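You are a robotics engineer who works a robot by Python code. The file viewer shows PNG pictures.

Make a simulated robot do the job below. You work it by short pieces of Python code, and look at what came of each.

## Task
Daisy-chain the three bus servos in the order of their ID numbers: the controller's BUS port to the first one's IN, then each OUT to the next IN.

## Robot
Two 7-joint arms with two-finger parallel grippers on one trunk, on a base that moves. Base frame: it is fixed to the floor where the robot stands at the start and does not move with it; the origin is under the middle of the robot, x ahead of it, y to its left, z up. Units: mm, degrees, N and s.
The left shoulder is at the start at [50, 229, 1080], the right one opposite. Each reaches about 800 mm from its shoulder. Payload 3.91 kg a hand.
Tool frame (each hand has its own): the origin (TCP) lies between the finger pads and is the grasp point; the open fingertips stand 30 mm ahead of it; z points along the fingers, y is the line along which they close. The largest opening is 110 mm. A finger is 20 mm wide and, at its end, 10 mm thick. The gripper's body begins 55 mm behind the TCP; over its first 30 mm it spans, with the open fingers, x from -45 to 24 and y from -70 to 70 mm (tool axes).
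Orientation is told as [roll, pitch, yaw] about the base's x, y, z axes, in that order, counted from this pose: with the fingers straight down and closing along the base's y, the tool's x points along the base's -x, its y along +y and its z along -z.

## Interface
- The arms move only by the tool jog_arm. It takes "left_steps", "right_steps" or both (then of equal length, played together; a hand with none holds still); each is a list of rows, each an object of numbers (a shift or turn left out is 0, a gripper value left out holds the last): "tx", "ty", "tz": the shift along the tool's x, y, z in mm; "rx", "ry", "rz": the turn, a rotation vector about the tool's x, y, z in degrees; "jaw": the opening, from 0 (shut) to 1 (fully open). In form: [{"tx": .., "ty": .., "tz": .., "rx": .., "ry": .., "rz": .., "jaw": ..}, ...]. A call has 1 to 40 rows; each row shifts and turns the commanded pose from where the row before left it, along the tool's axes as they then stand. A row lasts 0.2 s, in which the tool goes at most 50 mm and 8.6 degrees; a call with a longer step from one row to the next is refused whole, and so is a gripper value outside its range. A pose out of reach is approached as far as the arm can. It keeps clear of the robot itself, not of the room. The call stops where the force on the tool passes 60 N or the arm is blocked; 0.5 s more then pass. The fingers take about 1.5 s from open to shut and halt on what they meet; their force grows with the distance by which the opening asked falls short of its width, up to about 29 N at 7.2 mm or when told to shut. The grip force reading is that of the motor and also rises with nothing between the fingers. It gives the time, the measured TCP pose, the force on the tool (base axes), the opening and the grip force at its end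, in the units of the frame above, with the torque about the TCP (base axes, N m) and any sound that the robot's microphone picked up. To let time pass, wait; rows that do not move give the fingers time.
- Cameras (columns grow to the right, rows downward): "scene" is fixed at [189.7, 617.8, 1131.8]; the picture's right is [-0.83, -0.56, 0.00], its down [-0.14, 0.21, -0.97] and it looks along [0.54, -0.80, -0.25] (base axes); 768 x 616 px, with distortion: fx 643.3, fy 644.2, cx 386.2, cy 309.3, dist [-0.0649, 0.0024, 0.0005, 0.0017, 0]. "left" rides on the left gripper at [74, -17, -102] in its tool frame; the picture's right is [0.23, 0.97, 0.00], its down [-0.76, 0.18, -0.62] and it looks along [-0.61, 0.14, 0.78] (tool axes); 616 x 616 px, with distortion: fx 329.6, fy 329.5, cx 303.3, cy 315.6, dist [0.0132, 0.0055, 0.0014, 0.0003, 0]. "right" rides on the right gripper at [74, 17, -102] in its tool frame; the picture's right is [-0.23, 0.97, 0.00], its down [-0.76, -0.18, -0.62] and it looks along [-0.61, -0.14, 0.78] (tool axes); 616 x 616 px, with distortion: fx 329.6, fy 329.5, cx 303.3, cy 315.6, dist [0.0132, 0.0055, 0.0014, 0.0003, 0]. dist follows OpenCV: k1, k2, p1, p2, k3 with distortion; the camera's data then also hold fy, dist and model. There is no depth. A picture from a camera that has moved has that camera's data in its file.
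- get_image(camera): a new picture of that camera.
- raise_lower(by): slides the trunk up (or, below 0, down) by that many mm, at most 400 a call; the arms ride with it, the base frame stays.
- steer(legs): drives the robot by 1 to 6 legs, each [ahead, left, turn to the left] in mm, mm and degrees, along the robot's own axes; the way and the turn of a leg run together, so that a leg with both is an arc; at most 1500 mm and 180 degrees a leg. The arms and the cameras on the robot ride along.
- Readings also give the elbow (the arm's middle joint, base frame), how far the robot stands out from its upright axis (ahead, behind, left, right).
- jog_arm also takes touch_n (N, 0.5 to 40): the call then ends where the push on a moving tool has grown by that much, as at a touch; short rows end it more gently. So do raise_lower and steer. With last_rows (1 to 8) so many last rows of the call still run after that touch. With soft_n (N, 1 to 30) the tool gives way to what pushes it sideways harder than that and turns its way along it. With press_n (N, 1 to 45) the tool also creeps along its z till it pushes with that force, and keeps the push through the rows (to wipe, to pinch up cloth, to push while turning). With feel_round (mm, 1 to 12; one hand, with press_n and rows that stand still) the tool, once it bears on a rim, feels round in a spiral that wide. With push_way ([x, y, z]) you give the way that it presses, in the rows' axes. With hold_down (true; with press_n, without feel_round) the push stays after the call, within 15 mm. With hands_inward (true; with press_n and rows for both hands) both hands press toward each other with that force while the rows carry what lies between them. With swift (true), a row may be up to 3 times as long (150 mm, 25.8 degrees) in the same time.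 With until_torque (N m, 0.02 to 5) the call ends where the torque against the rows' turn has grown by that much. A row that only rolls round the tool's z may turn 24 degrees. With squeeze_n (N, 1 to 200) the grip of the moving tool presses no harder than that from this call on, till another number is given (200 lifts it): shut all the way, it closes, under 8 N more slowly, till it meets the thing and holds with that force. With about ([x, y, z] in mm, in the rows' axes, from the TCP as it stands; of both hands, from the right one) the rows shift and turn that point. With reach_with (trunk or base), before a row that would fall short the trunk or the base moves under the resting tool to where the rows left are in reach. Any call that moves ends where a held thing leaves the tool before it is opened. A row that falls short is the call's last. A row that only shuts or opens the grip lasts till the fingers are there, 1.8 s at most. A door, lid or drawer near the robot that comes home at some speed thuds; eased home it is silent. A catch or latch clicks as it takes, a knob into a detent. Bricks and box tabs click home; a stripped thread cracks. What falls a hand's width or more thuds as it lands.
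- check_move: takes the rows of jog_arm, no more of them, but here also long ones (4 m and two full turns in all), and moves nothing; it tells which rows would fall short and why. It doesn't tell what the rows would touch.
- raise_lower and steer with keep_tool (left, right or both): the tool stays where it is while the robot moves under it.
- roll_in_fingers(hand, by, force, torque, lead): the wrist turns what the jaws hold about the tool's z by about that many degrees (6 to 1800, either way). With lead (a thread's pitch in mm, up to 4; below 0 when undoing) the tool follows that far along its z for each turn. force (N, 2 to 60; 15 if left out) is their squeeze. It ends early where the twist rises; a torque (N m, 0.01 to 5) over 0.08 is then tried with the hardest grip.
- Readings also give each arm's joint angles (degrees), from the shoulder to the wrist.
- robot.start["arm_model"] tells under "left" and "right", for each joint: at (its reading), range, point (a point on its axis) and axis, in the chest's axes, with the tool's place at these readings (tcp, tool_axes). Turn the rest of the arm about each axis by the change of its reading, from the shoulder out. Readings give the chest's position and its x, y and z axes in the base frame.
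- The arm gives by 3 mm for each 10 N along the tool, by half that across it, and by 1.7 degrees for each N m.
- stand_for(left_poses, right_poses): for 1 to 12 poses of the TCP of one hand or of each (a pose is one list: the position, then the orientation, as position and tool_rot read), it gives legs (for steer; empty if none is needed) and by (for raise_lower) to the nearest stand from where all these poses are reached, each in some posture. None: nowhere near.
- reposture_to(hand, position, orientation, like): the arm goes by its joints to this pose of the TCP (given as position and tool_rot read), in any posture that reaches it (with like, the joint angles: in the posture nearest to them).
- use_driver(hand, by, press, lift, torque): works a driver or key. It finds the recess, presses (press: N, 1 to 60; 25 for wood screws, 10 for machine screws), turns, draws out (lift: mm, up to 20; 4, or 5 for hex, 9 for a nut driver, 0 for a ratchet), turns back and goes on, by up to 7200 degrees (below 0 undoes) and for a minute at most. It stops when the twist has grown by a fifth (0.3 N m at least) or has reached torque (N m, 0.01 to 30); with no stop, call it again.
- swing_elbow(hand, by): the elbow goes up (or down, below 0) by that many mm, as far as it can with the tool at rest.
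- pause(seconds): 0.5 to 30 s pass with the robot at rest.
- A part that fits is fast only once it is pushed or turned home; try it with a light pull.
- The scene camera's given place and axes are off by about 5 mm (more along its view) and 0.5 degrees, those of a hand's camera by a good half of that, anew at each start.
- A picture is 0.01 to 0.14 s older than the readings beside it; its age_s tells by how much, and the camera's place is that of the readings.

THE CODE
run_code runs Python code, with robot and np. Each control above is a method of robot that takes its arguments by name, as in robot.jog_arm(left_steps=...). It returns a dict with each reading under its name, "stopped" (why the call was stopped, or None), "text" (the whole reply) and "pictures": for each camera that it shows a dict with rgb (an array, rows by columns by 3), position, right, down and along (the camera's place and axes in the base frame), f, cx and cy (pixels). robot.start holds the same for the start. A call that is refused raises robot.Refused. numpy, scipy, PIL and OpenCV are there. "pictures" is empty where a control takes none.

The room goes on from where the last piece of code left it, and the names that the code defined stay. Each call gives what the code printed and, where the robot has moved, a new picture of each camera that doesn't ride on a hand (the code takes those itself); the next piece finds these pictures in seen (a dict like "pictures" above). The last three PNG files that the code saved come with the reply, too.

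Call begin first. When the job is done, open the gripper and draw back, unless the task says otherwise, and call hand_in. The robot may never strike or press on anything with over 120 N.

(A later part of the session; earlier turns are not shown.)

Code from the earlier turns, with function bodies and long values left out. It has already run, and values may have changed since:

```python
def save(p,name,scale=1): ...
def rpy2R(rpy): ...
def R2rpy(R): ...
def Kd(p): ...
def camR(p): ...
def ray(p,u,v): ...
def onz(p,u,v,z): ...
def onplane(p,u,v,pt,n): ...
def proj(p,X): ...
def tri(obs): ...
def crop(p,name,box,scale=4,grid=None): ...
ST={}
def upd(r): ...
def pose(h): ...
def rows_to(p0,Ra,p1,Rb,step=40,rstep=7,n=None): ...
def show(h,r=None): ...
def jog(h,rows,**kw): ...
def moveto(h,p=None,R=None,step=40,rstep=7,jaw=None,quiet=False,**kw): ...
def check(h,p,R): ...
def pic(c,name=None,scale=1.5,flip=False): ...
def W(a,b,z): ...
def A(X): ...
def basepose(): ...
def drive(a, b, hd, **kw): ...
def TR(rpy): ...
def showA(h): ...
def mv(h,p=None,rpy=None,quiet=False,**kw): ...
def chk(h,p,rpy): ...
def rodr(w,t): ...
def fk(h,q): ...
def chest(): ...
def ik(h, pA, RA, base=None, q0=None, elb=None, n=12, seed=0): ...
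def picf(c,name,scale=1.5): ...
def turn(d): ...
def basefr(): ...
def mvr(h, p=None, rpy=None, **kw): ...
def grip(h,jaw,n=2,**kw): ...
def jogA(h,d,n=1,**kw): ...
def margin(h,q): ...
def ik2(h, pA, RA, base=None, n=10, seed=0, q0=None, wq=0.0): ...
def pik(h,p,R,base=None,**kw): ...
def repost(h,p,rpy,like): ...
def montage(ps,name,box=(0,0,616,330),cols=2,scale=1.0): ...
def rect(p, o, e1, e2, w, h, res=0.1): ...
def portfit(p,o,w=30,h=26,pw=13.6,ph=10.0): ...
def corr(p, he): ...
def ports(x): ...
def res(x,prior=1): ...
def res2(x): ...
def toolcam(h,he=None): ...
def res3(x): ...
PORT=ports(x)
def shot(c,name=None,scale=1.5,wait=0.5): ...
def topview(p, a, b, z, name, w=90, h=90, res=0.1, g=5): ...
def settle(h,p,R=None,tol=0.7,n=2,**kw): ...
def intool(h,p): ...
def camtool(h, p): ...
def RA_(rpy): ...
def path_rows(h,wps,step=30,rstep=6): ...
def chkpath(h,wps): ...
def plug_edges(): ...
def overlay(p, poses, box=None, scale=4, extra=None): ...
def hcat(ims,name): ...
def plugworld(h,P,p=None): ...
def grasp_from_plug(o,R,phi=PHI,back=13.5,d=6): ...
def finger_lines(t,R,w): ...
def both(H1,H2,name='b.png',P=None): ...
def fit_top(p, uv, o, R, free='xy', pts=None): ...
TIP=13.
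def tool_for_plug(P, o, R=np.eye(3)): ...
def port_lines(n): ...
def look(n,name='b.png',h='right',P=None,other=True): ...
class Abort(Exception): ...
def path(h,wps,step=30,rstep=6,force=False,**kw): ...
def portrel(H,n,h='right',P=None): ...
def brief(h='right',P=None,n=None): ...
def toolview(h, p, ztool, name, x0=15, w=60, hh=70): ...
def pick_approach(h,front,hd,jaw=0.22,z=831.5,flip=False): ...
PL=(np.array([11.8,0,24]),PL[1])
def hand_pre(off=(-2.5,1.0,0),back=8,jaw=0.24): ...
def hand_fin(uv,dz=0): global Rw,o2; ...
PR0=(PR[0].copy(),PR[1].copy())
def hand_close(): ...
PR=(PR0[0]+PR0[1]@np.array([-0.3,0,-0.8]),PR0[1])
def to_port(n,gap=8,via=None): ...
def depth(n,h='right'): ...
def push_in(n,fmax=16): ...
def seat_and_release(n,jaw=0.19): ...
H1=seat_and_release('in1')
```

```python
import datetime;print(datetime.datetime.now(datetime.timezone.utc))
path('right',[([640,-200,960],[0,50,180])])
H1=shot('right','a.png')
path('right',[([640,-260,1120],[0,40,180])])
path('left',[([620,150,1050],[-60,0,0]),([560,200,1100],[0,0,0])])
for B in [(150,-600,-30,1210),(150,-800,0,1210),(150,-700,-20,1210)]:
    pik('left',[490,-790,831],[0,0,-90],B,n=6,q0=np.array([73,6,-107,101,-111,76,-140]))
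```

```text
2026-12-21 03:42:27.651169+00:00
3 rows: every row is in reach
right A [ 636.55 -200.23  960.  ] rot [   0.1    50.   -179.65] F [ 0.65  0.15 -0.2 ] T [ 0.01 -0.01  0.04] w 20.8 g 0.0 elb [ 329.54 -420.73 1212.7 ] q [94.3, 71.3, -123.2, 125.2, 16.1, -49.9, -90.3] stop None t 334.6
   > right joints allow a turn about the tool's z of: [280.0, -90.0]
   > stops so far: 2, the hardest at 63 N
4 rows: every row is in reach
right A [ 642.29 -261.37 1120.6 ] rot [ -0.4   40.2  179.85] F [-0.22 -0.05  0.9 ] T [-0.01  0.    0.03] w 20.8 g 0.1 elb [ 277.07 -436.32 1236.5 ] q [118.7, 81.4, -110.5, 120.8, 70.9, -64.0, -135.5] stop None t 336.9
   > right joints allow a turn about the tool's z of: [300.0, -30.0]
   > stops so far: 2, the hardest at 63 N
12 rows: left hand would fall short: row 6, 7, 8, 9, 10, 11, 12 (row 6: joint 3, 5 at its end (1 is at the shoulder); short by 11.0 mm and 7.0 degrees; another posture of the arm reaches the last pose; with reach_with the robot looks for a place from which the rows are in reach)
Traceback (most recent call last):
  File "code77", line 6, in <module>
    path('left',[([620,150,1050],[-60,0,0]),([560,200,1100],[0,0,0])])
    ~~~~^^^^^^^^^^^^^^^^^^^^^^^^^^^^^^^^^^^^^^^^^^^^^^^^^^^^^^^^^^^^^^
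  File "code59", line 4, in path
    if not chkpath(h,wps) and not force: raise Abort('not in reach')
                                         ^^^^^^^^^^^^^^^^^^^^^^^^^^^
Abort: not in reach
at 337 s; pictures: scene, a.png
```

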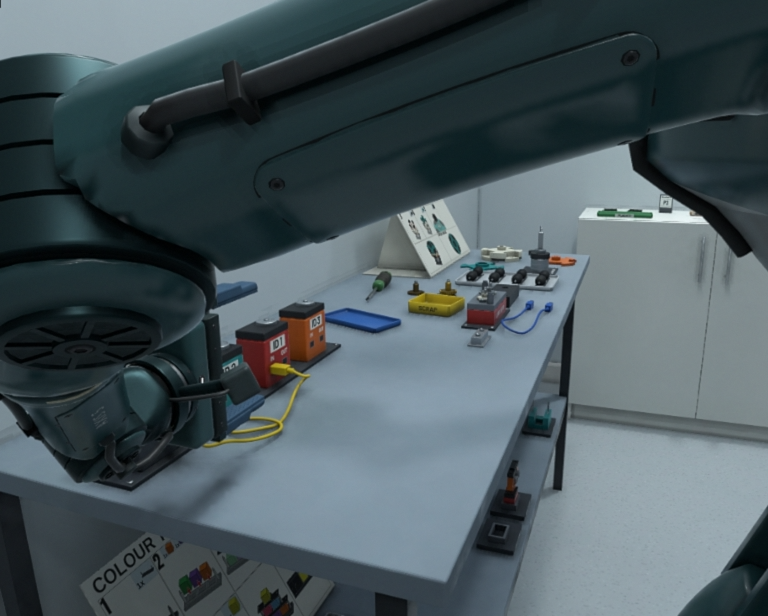

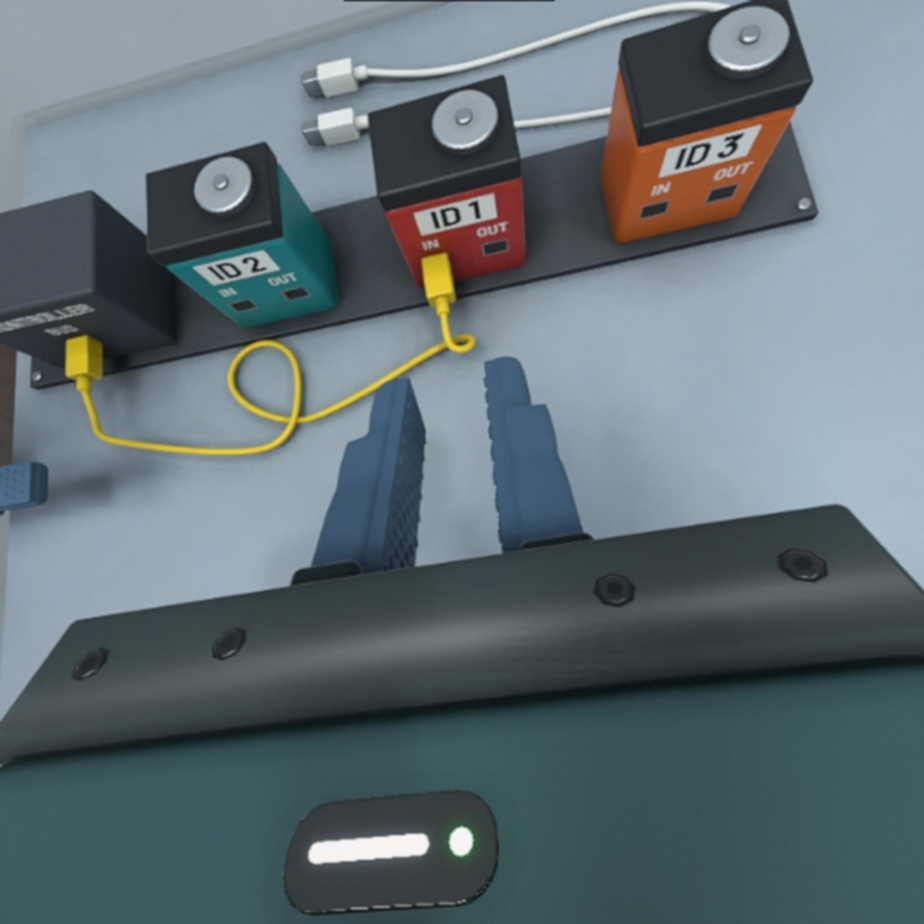

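```python
path('left',[([660,50,990],[-90,0,0]),([600,50,1000],[-40,0,70]),([560,80,1020],[0,0,90])])
for B in [(150,-600,-30,1210),(150,-800,0,1210),(150,-700,-20,1210)]:
    pik('left',[490,-790,831],[0,0,-90],B,n=5,q0=np.array([73,6,-107,101,-111,76,-140]))
```

```text
19 rows: every row is in reach
left A [ 560.8    81.02 1021.2 ] rot [ 0.6  -0.1  89.75] F [-0.22 -0.05 -1.  ] T [ 0.04  0.   -0.01] w 110.1 g 0.0 elb [ 514.95  372.8  1158.4 ] q [79.7, 11.9, -78.6, 98.3, -98.3, 100.6, -5.7] stop None t 342.3
   > left joints allow a turn about the tool's z of: [160.0, -180.0]
   > stops so far: 2, the hardest at 63 N
left [ 490 -790  831] base (150, -600, -30, 1210)
     [  80.   12. -113.   93.   77.  -66.   26.] m 34 elb [ 591. -537. 1147.]
     [  77.   13. -110.   93. -105.   69. -155.] m 17 elb [ 591. -531. 1136.]
left [ 490 -790  831] base (150, -800, 0, 1210)
     [  85.   11. -121.  103.   76.  -61.    8.] m 26 elb [ 505. -530. 1171.]
     [  89.    8. -125.  103. -101.   56. -171.] m 1 elb [ 509. -544. 1193.]
left [ 490 -790  831] base (150, -700, -20, 1210)
     [  86.   14. -122.  104.   76.  -59.   25.] m 25 elb [ 580. -550. 1177.]
     [  79.   18. -114.  104. -108.   67. -157.] m 15 elb [ 578. -531. 1146.]
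at 342 s; pictures: scene
```

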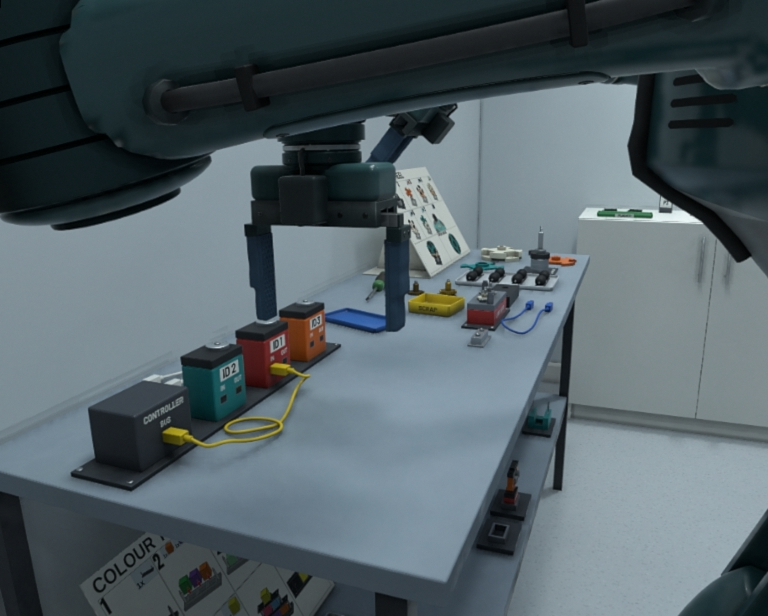

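```python
drive(130,-660,-25)
showA('left');showA('right')
path('left',[([490,-760,1000],[0,0,0]),([490,-770,960],[0,0,-90])])
Y1=shot('left','a.png')
topview(Y1,500,-750,814,'b.png',w=120,h=120,res=0.125)
```

```text
base [ 124.49 -659.8     0.  ] -24.95 None [505.0, 295.0, 328.0, 597.0] chest [ 128.01 -660.11 1209.4 ]
left A [ 482.16 -843.26 1019.8 ] rot [ 0.4  -0.2  64.45] F [-0.34  0.29  0.1 ] T [ 0.01 -0.02  0.01] w 110.1 g 0.0 elb [ 563.84 -559.22 1158.5 ] q [79.6, 11.8, -78.6, 98.4, -98.4, 100.7, -5.7] stop None t 350.7
   > stops so far: 2, the hardest at 63 N
right A [  411.43 -1186.38  1119.6 ] rot [ -0.4   40.1  154.45] F [-0.19 -0.37  0.8 ] T [ 0.01 -0.    0.  ] w 20.8 g 0.1 elb [    3.23 -1190.02  1235.4 ] q [119.0, 81.3, -110.3, 120.8, 71.2, -64.3, -135.6] stop None t 350.7
   > stops so far: 2, the hardest at 63 N
19 rows: every row is in reach
left A [ 490.41 -771.13  959.7 ] rot [ -0.2    0.1  -90.25] F [ 0.15 -0.24  0.1 ] T [0.02 0.01 0.01] w 110.1 g 0.0 elb [ 575.73 -485.58 1156.7 ] q [79.0, 26.3, -89.4, 111.8, -100.5, 89.6, -159.8] stop None t 356.3
   > left joints allow a turn about the tool's z of: [10.0, -340.0]
   > stops so far: 2, the hardest at 63 N
at 357 s; pictures: scene, a.png, b.png
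```

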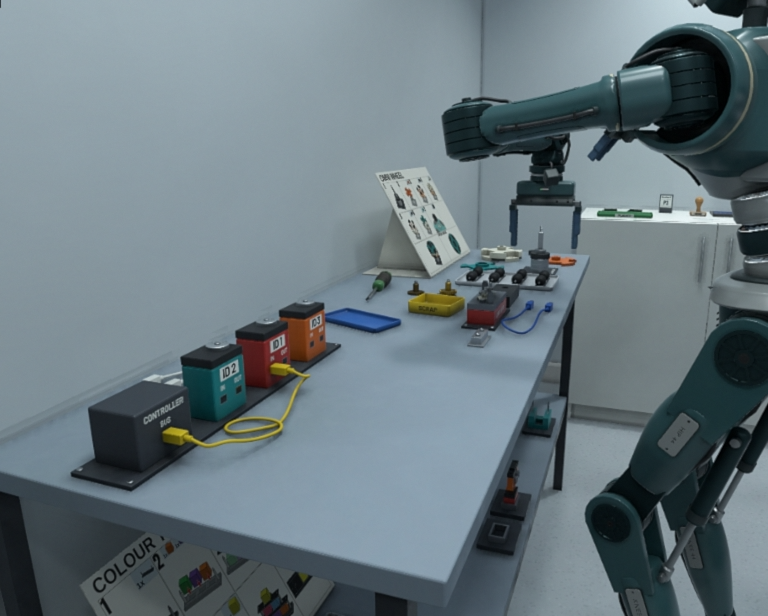

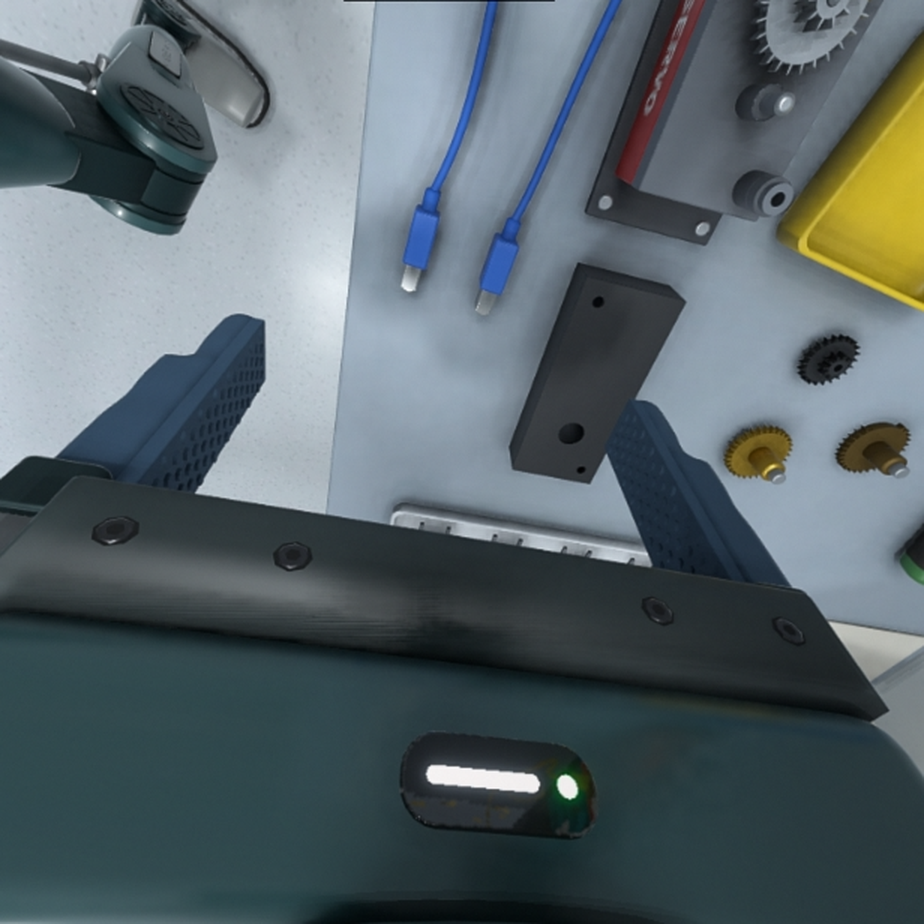

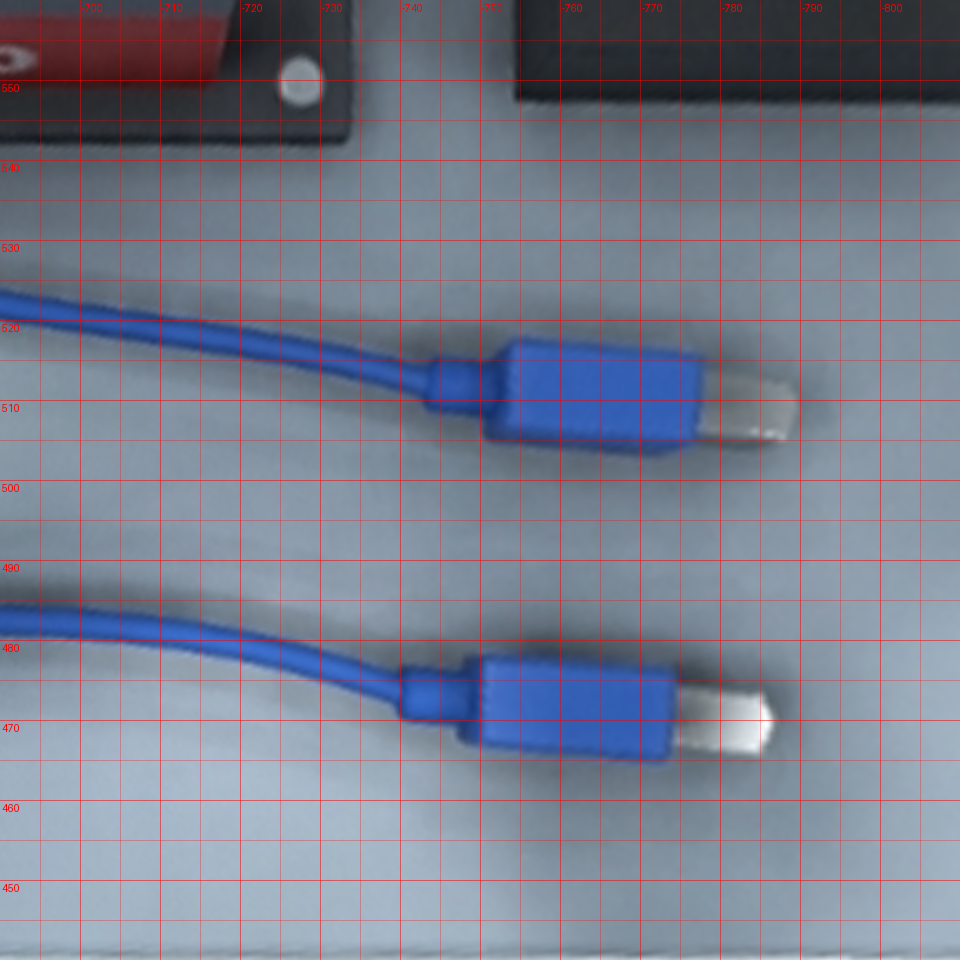

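```python
jog('left',[dict(jaw=0.3)])
Y2=pick_approach('left',[470.7,-774],-94.4)
```

```text
3 rows: every row is in reach
left A [ 469.63 -785.65  852.7 ] rot [ -0.1    0.   -93.95] F [-0.41 -0.01 -0.3 ] T [-0.01 -0.01  0.02] w 32.7 g 0.1 elb [ 560.07 -504.09 1101.8 ] q [69.2, 21.1, -98.4, 104.1, -113.0, 79.9, -162.6] stop None t 359.4
   > left joints allow a turn about the tool's z of: [10.0, -360.0]
   > stops so far: 2, the hardest at 63 N
1 rows: every row is in reach
left A [ 470.65 -783.94  831.3 ] rot [ -0.1    0.1  -94.55] F [0.12 0.07 0.8 ] T [-0.    0.04 -0.02] w 24.5 g 0.0 elb [ 554.44 -504.   1092.8 ] q [67.3, 20.6, -99.9, 101.8, -114.9, 77.6, -163.8] stop None t 361.5
   > left joints allow a turn about the tool's z of: [10.0, -360.0]
   > stops so far: 2, the hardest at 63 N
at 362 s; pictures: scene, b.png
```

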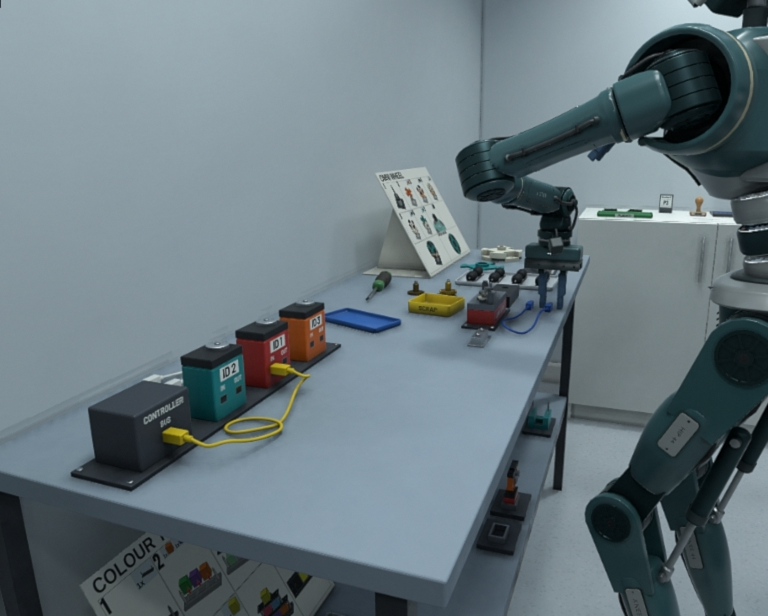

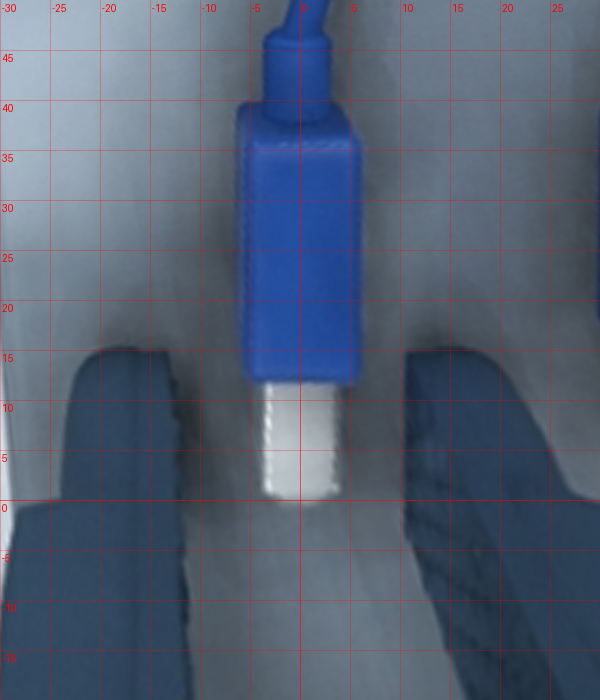

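```python
jog('left',[dict(tx=0.5,tz=0.5)])
grip('left',0.0,n=3)
jogA('left',[0,0,25],3)
Y4=shot('left');toolview('left',Y4,17.5,'a.png')
path('left',[([485,-770,960],[0,0,-85]),([495,-750,1100],[0,0,-45])],step=20,rstep=5)
crop(robot.get_image(camera='scene')['pictures']['scene'],'b.png',(430,150,630,370),4)
```

```text
left A [ 470.19 -784.14  830.5 ] rot [  0.4    0.2  -94.65] F [ 0.61 -0.45  0.4 ] T [ 0.01 -0.01 -0.02] w 6.8 g 29.2 elb [ 554.47 -506.06 1095.1 ] q [67.5, 20.5, -100.1, 102.1, -115.3, 78.0, -163.3] stop None t 363.7
   > left joints allow a turn about the tool's z of: [10.0, -360.0]
   > stops so far: 2, the hardest at 63 N
8 rows: every row is in reach
left A [ 495.93 -747.26 1101.  ] rot [ -0.3   -0.1  -45.15] F [-0.01 -0.92 -0.1 ] T [-0.01  0.04 -0.01] w 6.8 g 28.5 elb [ 581.66 -465.2  1237.8 ] q [94.9, 30.4, -79.8, 114.6, -80.8, 99.5, -114.8] stop None t 368.7
   > left joints allow a turn about the tool's z of: [50.0, -290.0]
   > stops so far: 2, the hardest at 63 N
at 369 s; pictures: scene, a.png, b.png
```

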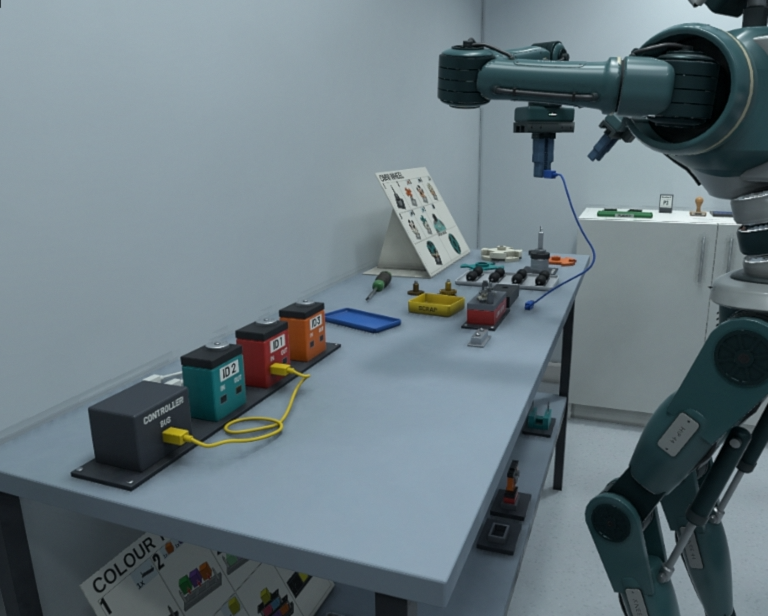

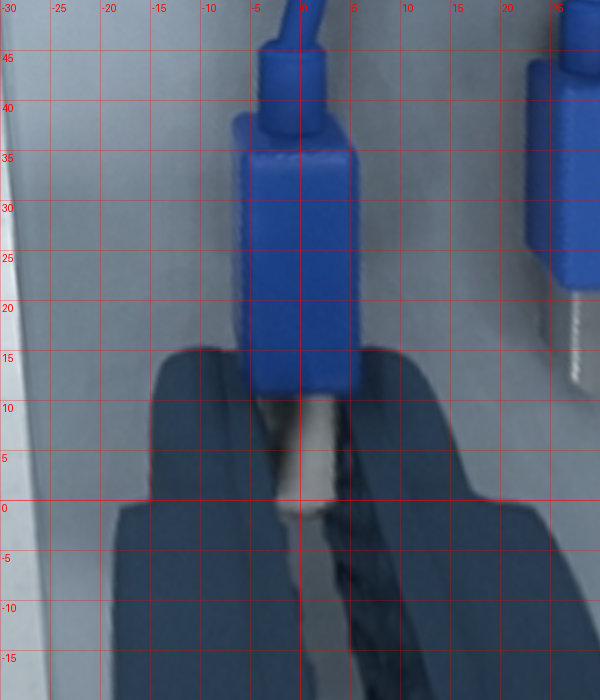

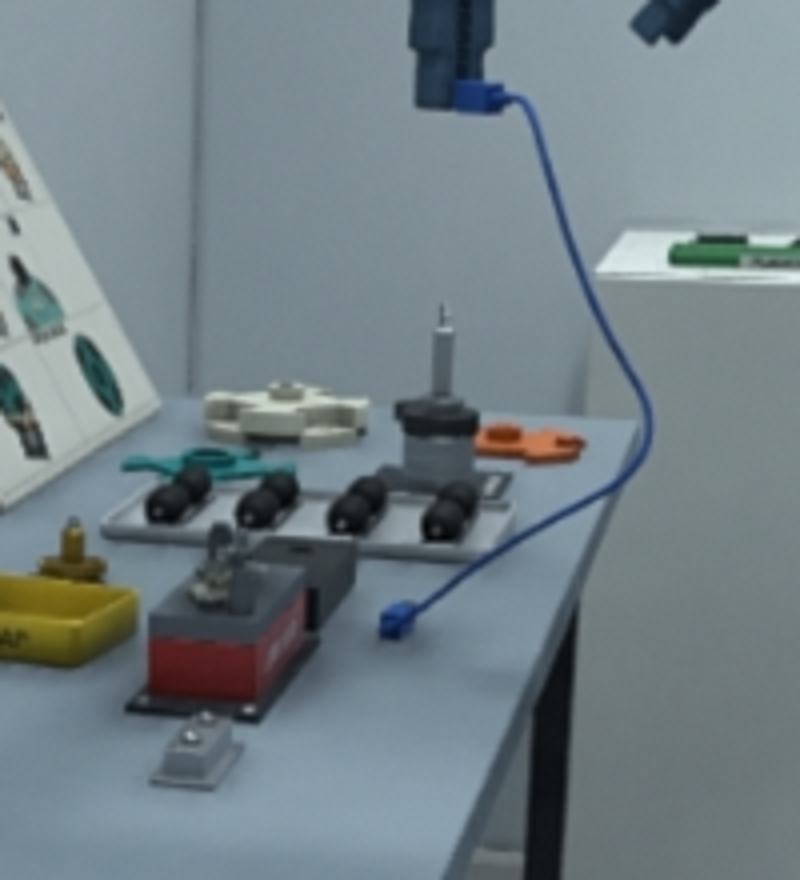

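```python
PL=(np.array([10.7,0,24]),PL[1])
r=upd(robot.raise_lower(by=60))
path('left',[([495,-720,1310],[0,0,-20])],step=15,rstep=3)
upd(robot.pause(seconds=2))
crop(robot.get_image(camera='scene')['pictures']['scene'],'b.png',(430,50,630,370),3)
```

```text
4 rows: every row is in reach
left A [ 495.08 -720.35 1309.8 ] rot [ -0.1    0.1  -19.85] F [-0.29  0.07  0.6 ] T [ 0.02 -0.01  0.  ] w 6.8 g 29.0 elb [ 540.87 -433.82 1420.6 ] q [123.3, 32.3, -85.9, 104.3, -56.5, 103.0, -97.9] stop None t 373.7
   > left joints allow a turn about the tool's z of: [80.0, -310.0]
   > stops so far: 2, the hardest at 63 N
at 376 s; pictures: scene, b.png
```

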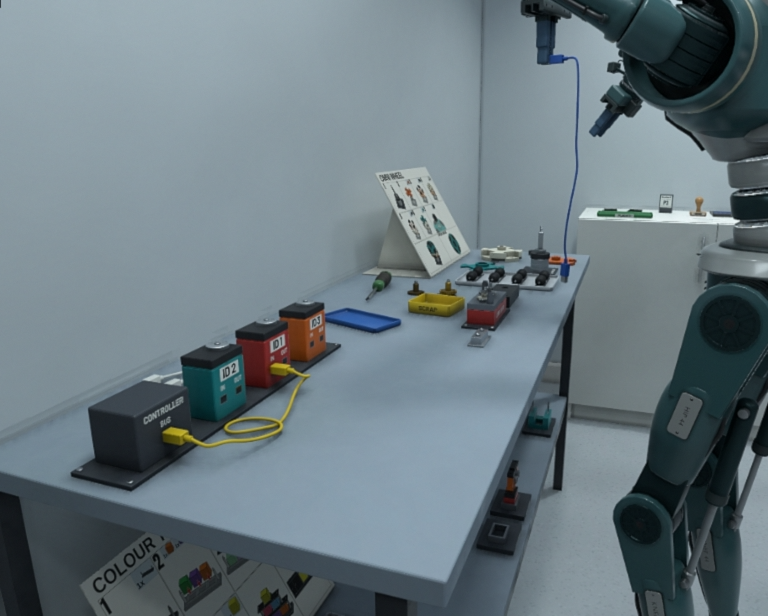

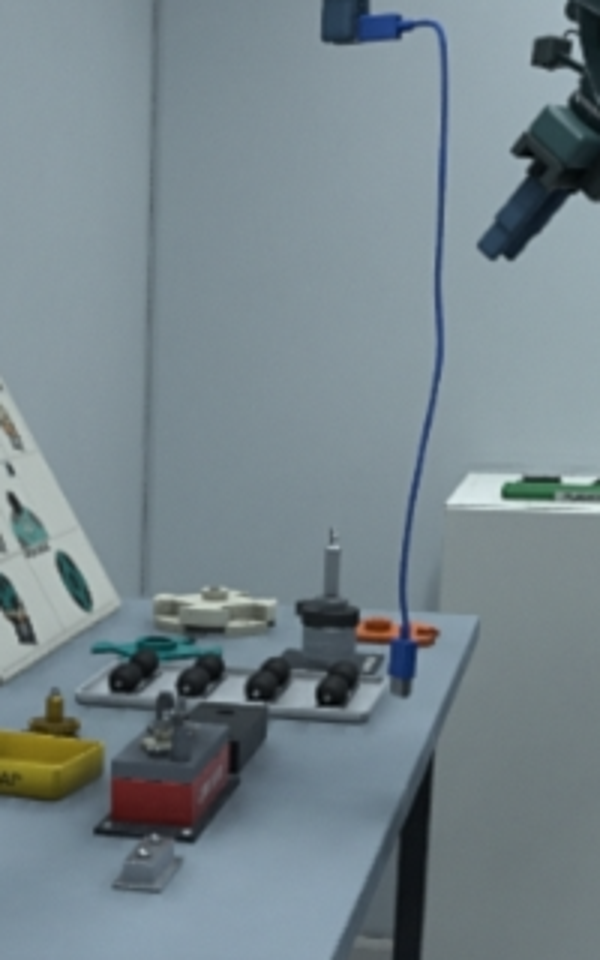

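```python
drive(125,-150,-25)
drive(125,-100,0)
showA('left')
drive(160,40,0)
showA('left');showA('right')
```

```text
base [ 130.29 -146.05    0.  ] -24.75 None [505.0, 295.0, 436.0, 597.0] chest [ 128.22 -148.75 1271.3 ]
base [ 123.02 -103.65    0.  ] -0.15000000000000036 None [505.0, 295.0, 436.0, 597.0] chest [ 124.19 -103.93 1270.6 ]
left A [ 482.18   -5.46 1310.2 ] rot [-0.2   0.1   4.75] F [ 0.07 -0.12 -0.5 ] T [ 0.03 -0.01  0.02] w 6.8 g 28.4 elb [ 404.76  271.76 1421.9 ] q [123.2, 32.4, -85.8, 104.4, -56.5, 103.1, -97.8] stop None t 384.8
   > stops so far: 2, the hardest at 63 N
base [155.92  38.28   0.  ] -0.05000000000000071 None [505.0, 295.0, 437.0, 596.0] chest [ 161.07   41.38 1268.7 ]
left A [ 518.14  140.28 1310.  ] rot [-0.1   0.2   4.95] F [0.07 0.29 0.2 ] T [ 0.01 -0.04 -0.02] w 6.8 g 29.4 elb [ 437.34  416.65 1421.5 ] q [123.2, 32.4, -85.8, 104.4, -56.5, 103.1, -97.8] stop None t 387.2
   > stops so far: 2, the hardest at 63 N
right A [ 635.82 -319.84 1180.9 ] rot [ -0.2   40.2  179.25] F [-0.55 -0.59  0.3 ] T [-0.01  0.    0.01] w 20.8 g 0.1 elb [ 267.51 -492.63 1293.8 ] q [119.3, 81.3, -110.6, 120.7, 71.2, -64.3, -135.6] stop None t 387.2
   > stops so far: 2, the hardest at 63 N
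at 387 s; pictures: scene
```

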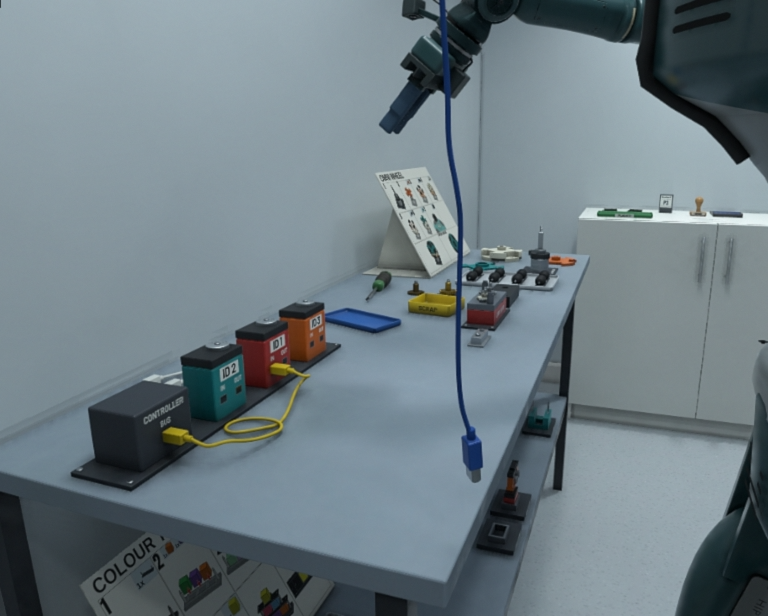

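```python
path('left',[([560,-40,1310],[0,0,40])],step=15,rstep=3)
upd(robot.pause(seconds=1))
r=upd(robot.raise_lower(by=-55))
path('left',[([610,-50,1150],[-10,0,55]),([620,-50,1050],[-25,0,65])],step=12,rstep=3)
```

```text
5 rows: every row is in reach
left A [ 560.01  -41.87 1310.5 ] rot [-0.4  -0.1  39.95] F [ 0.17 -0.14 -0.1 ] T [-0.01 -0.01 -0.03] w 6.8 g 28.4 elb [ 464.22  239.78 1446.7 ] q [125.0, -1.6, -92.2, 71.1, -56.0, 97.7, -65.3] stop None t 393.6
   > left joints allow a turn about the tool's z of: [110.0, -260.0]
   > stops so far: 2, the hardest at 63 N
6 rows: every row is in reach
left A [ 618.69  -49.21 1049.2 ] rot [-24.8   -0.3   64.85] F [ 0.47 -0.62 -0.1 ] T [-0.01  0.03 -0.01] w 6.8 g 28.5 elb [ 496.    255.21 1338.6 ] q [115.3, 0.8, -115.5, 95.4, -90.7, 54.6, -18.6] stop None t 400.7
   > left joints allow a turn about the tool's z of: [150.0, -190.0]
   > stops so far: 2, the hardest at 63 N
at 401 s; pictures: scene
```

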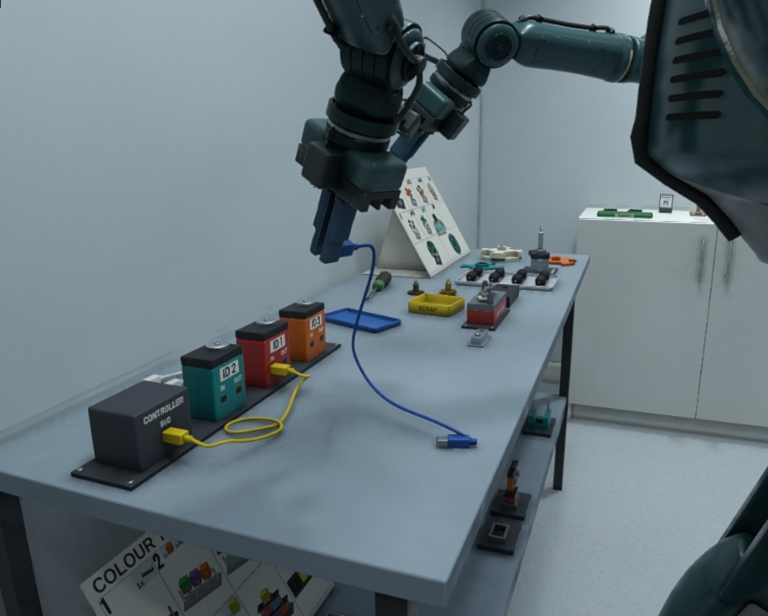

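```python
path('left',[([610,-50,980],[-40,0,70]),([680,-70,950],[-90,0,0])],step=20,rstep=5)
path('right',[([630,-250,1020],[0,50,180])])
H1,H2=hand_pre()
```

```text
13 rows: every row is in reach
left A [680.64 -70.58 949.8 ] rot [-90.     0.     0.25] F [ 0.63  0.06 -0.5 ] T [-0.01 -0.02 -0.04] w 6.8 g 29.4 elb [ 503.76  302.59 1113.5 ] q [71.8, 9.4, -114.6, 55.3, -147.1, -49.4, -45.1] stop None t 405.2
   > left joints allow a turn about the tool's z of: [130.0, -230.0]
   > stops so far: 2, the hardest at 63 N
3 rows: every row is in reach
right A [ 629.48 -250.34 1021.  ] rot [  -0.3    49.9  -179.95] F [ 0.11  0.49 -0.2 ] T [ 0.01 -0.02 -0.01] w 20.8 g 0.0 elb [ 310.74 -482.67 1229.2 ] q [101.0, 74.0, -118.4, 130.6, 28.9, -54.7, -99.5] stop None t 406.8
   > right joints allow a turn about the tool's z of: [280.0, -80.0]
   > stops so far: 2, the hardest at 63 N
5 rows: every row is in reach
right A [602.59 -93.61 994.1 ] rot [  -0.3    49.9  -179.95] F [ 0.26  0.25 -0.3 ] T [-0.01 -0.01  0.01] w 26.8 g 0.0 elb [ 455.99 -377.15 1211.8 ] q [91.7, 41.1, -114.2, 132.7, 24.1, -81.2, -74.1] stop None t 409.5
   > right joints allow a turn about the tool's z of: [330.0, -130.0]
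   > stops so far: 2, the hardest at 63 N
1 rows: every row is in reach
right A [628.96 -94.16 969.1 ] rot [  -0.2    49.9  -179.95] F [-0.37  0.19  0.  ] T [0.   0.01 0.  ] w 26.8 g 0.0 elb [ 460.34 -375.3  1202.6 ] q [89.2, 40.0, -115.1, 125.9, 21.7, -76.1, -75.1] stop None t 411.4
   > right joints allow a turn about the tool's z of: [330.0, -120.0]
   > stops so far: 2, the hardest at 63 N
at 412 s; pictures: scene, b.png
```

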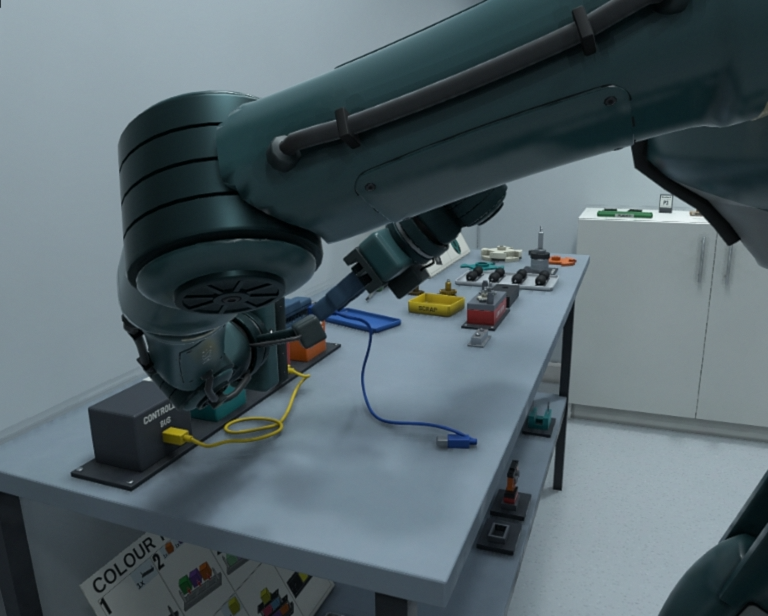

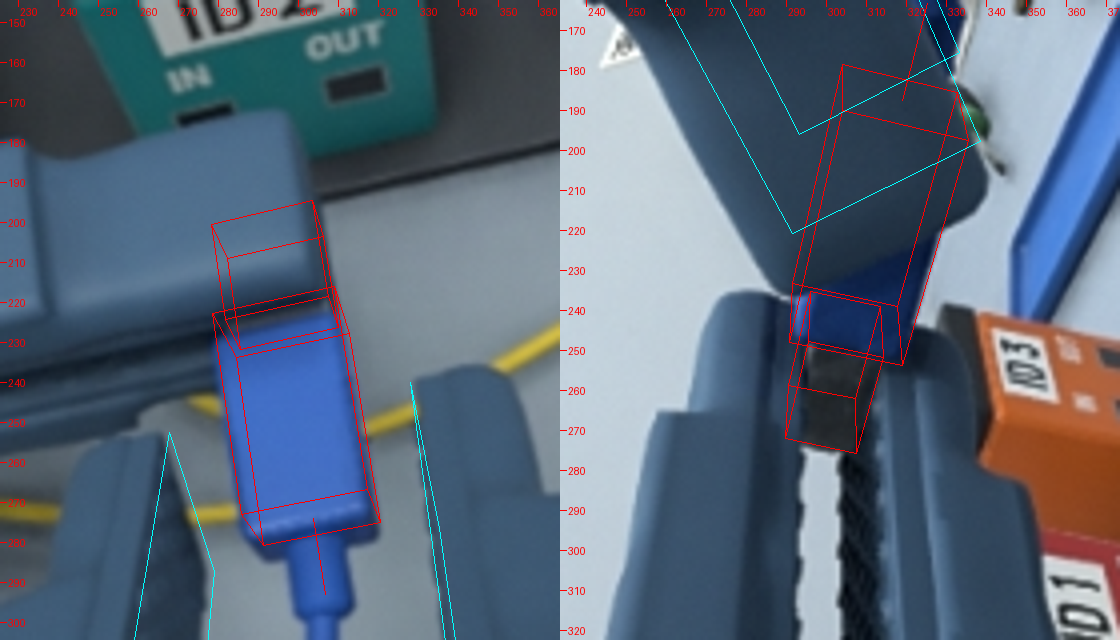

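```python
PR=(PR0[0].copy(),PR0[1])
H1,H2=hand_fin([(278.3,229),(309.3,222),(317.5,272),(285.3,279)],dz=-1.7)
```

```text
shift [-1.93  0.67  0.  ] res [ 0.37 -0.29 -0.51  0.07 -0.41  0.51  0.57 -0.3 ]
shift [-2.25  0.57  0.77] res [ 0.26 -0.41 -0.45 -0.1  -0.3   0.63  0.49 -0.15]
[ 0.8  -0.77  9.9 ] [ 0.09 -0.05 -0.16]
right A [638.   -93.73 964.8 ] rot [  -0.3    49.9  -179.95] F [-0.38 -0.73 -0.1 ] T [ 0.01  0.02 -0.01] w 26.8 g 0.1 elb [ 456.71 -371.06 1196.7 ] q [88.6, 39.3, -115.1, 123.6, 21.4, -74.6, -75.4] stop None t 412.8
   > right joints allow a turn about the tool's z of: [330.0, -120.0]
   > stops so far: 2, the hardest at 63 N
at 413 s; pictures: scene, b.png
```

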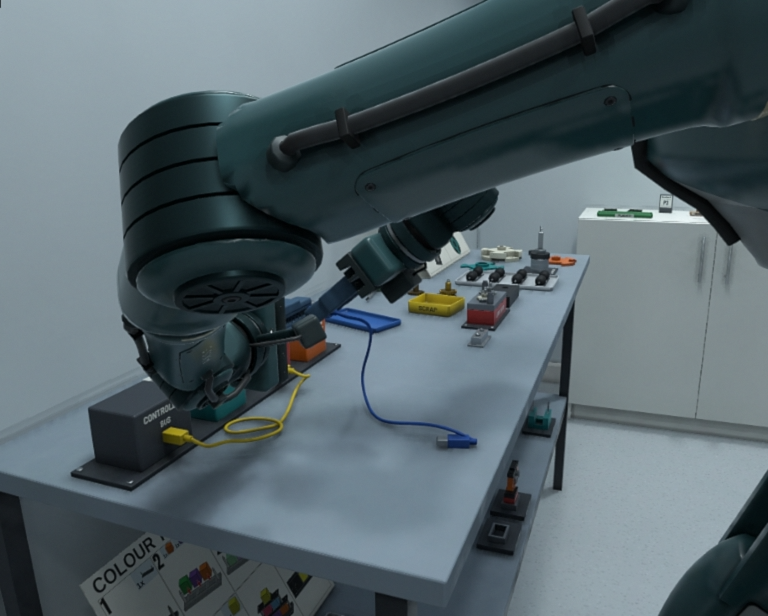

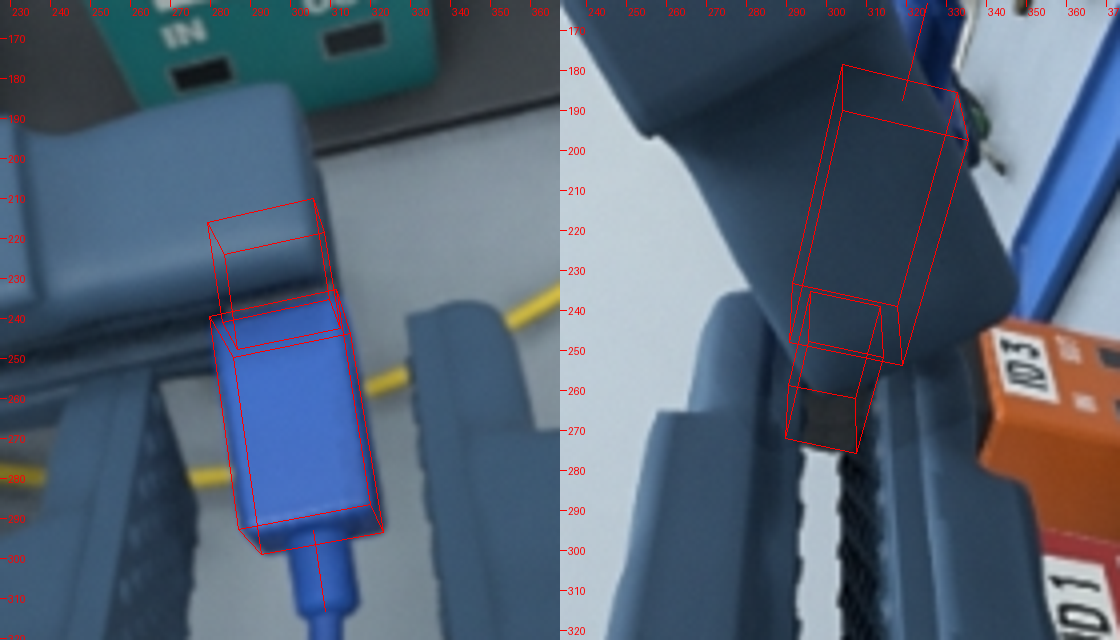

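```python
PR=(PR0[0]+PR0[1]@np.array([-0.3,0,-0.4]),PR0[1])
H1,H2=hand_close()
import shutil;shutil.copy('b.png','a.png')
H1,H2=to_port('out1',via=[([660,-190,930],None)])
save(H1,'c.png',1.5)
```

```text
right A [637.49 -93.3  965.7 ] rot [  -0.2    49.9  -179.95] F [-1.38 -0.19  0.7 ] T [-0.04 -0.01  0.03] w 13.9 g 28.5 elb [ 456.71 -371.06 1196.7 ] q [88.6, 39.4, -115.1, 123.8, 21.4, -74.7, -75.4] stop None t 414.4
   > right joints allow a turn about the tool's z of: [330.0, -120.0]
   > stops so far: 2, the hardest at 63 N
left A [680.98 -68.71 950.2 ] rot [-89.8   -0.     0.25] F [-0.46 -0.2  -0.7 ] T [-0.02 -0.05 -0.04] w 28.0 g 0.0 elb [ 505.55  303.61 1111.6 ] q [72.3, 9.7, -114.5, 56.2, -147.1, -48.9, -44.9] stop None t 415.6
   > left joints allow a turn about the tool's z of: [130.0, -230.0]
   > stops so far: 2, the hardest at 63 N
6 rows: every row is in reach
right A [ 722.46 -224.15  844.5 ] rot [   0.4    50.2  -179.45] F [ 0.9  -0.11  0.3 ] T [ 0.01  0.03 -0.02] w 13.8 g 29.0 elb [ 422.41 -404.59 1153.5 ] q [77.3, 46.9, -120.1, 94.4, 5.8, -42.0, -74.7] stop None t 427.0
   > right joints allow a turn about the tool's z of: [360.0, -120.0]
   > stops so far: 2, the hardest at 63 N
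1 rows: every row is in reach
right A [ 729.46 -221.9   847.7 ] rot [ -0.4   49.9  179.95] F [0.41 0.42 0.5 ] T [-0.    0.03  0.  ] w 13.8 g 29.2 elb [ 426.3  -398.11 1158.  ] q [77.8, 46.0, -120.0, 92.9, 7.4, -40.7, -75.3] stop None t 427.8
   > right joints allow a turn about the tool's z of: [360.0, -120.0]
   > stops so far: 2, the hardest at 63 N
tip by camera pose [-9.25  0.57  0.71]
port seen [0.  0.5 0.3] 0.95 port - tip [ 9.25 -0.07 -0.41] plug axis [ 1.  0. -0.] wide [-0.  1.  0.]
at 428 s; pictures: scene, a.png, b.png, c.png
```

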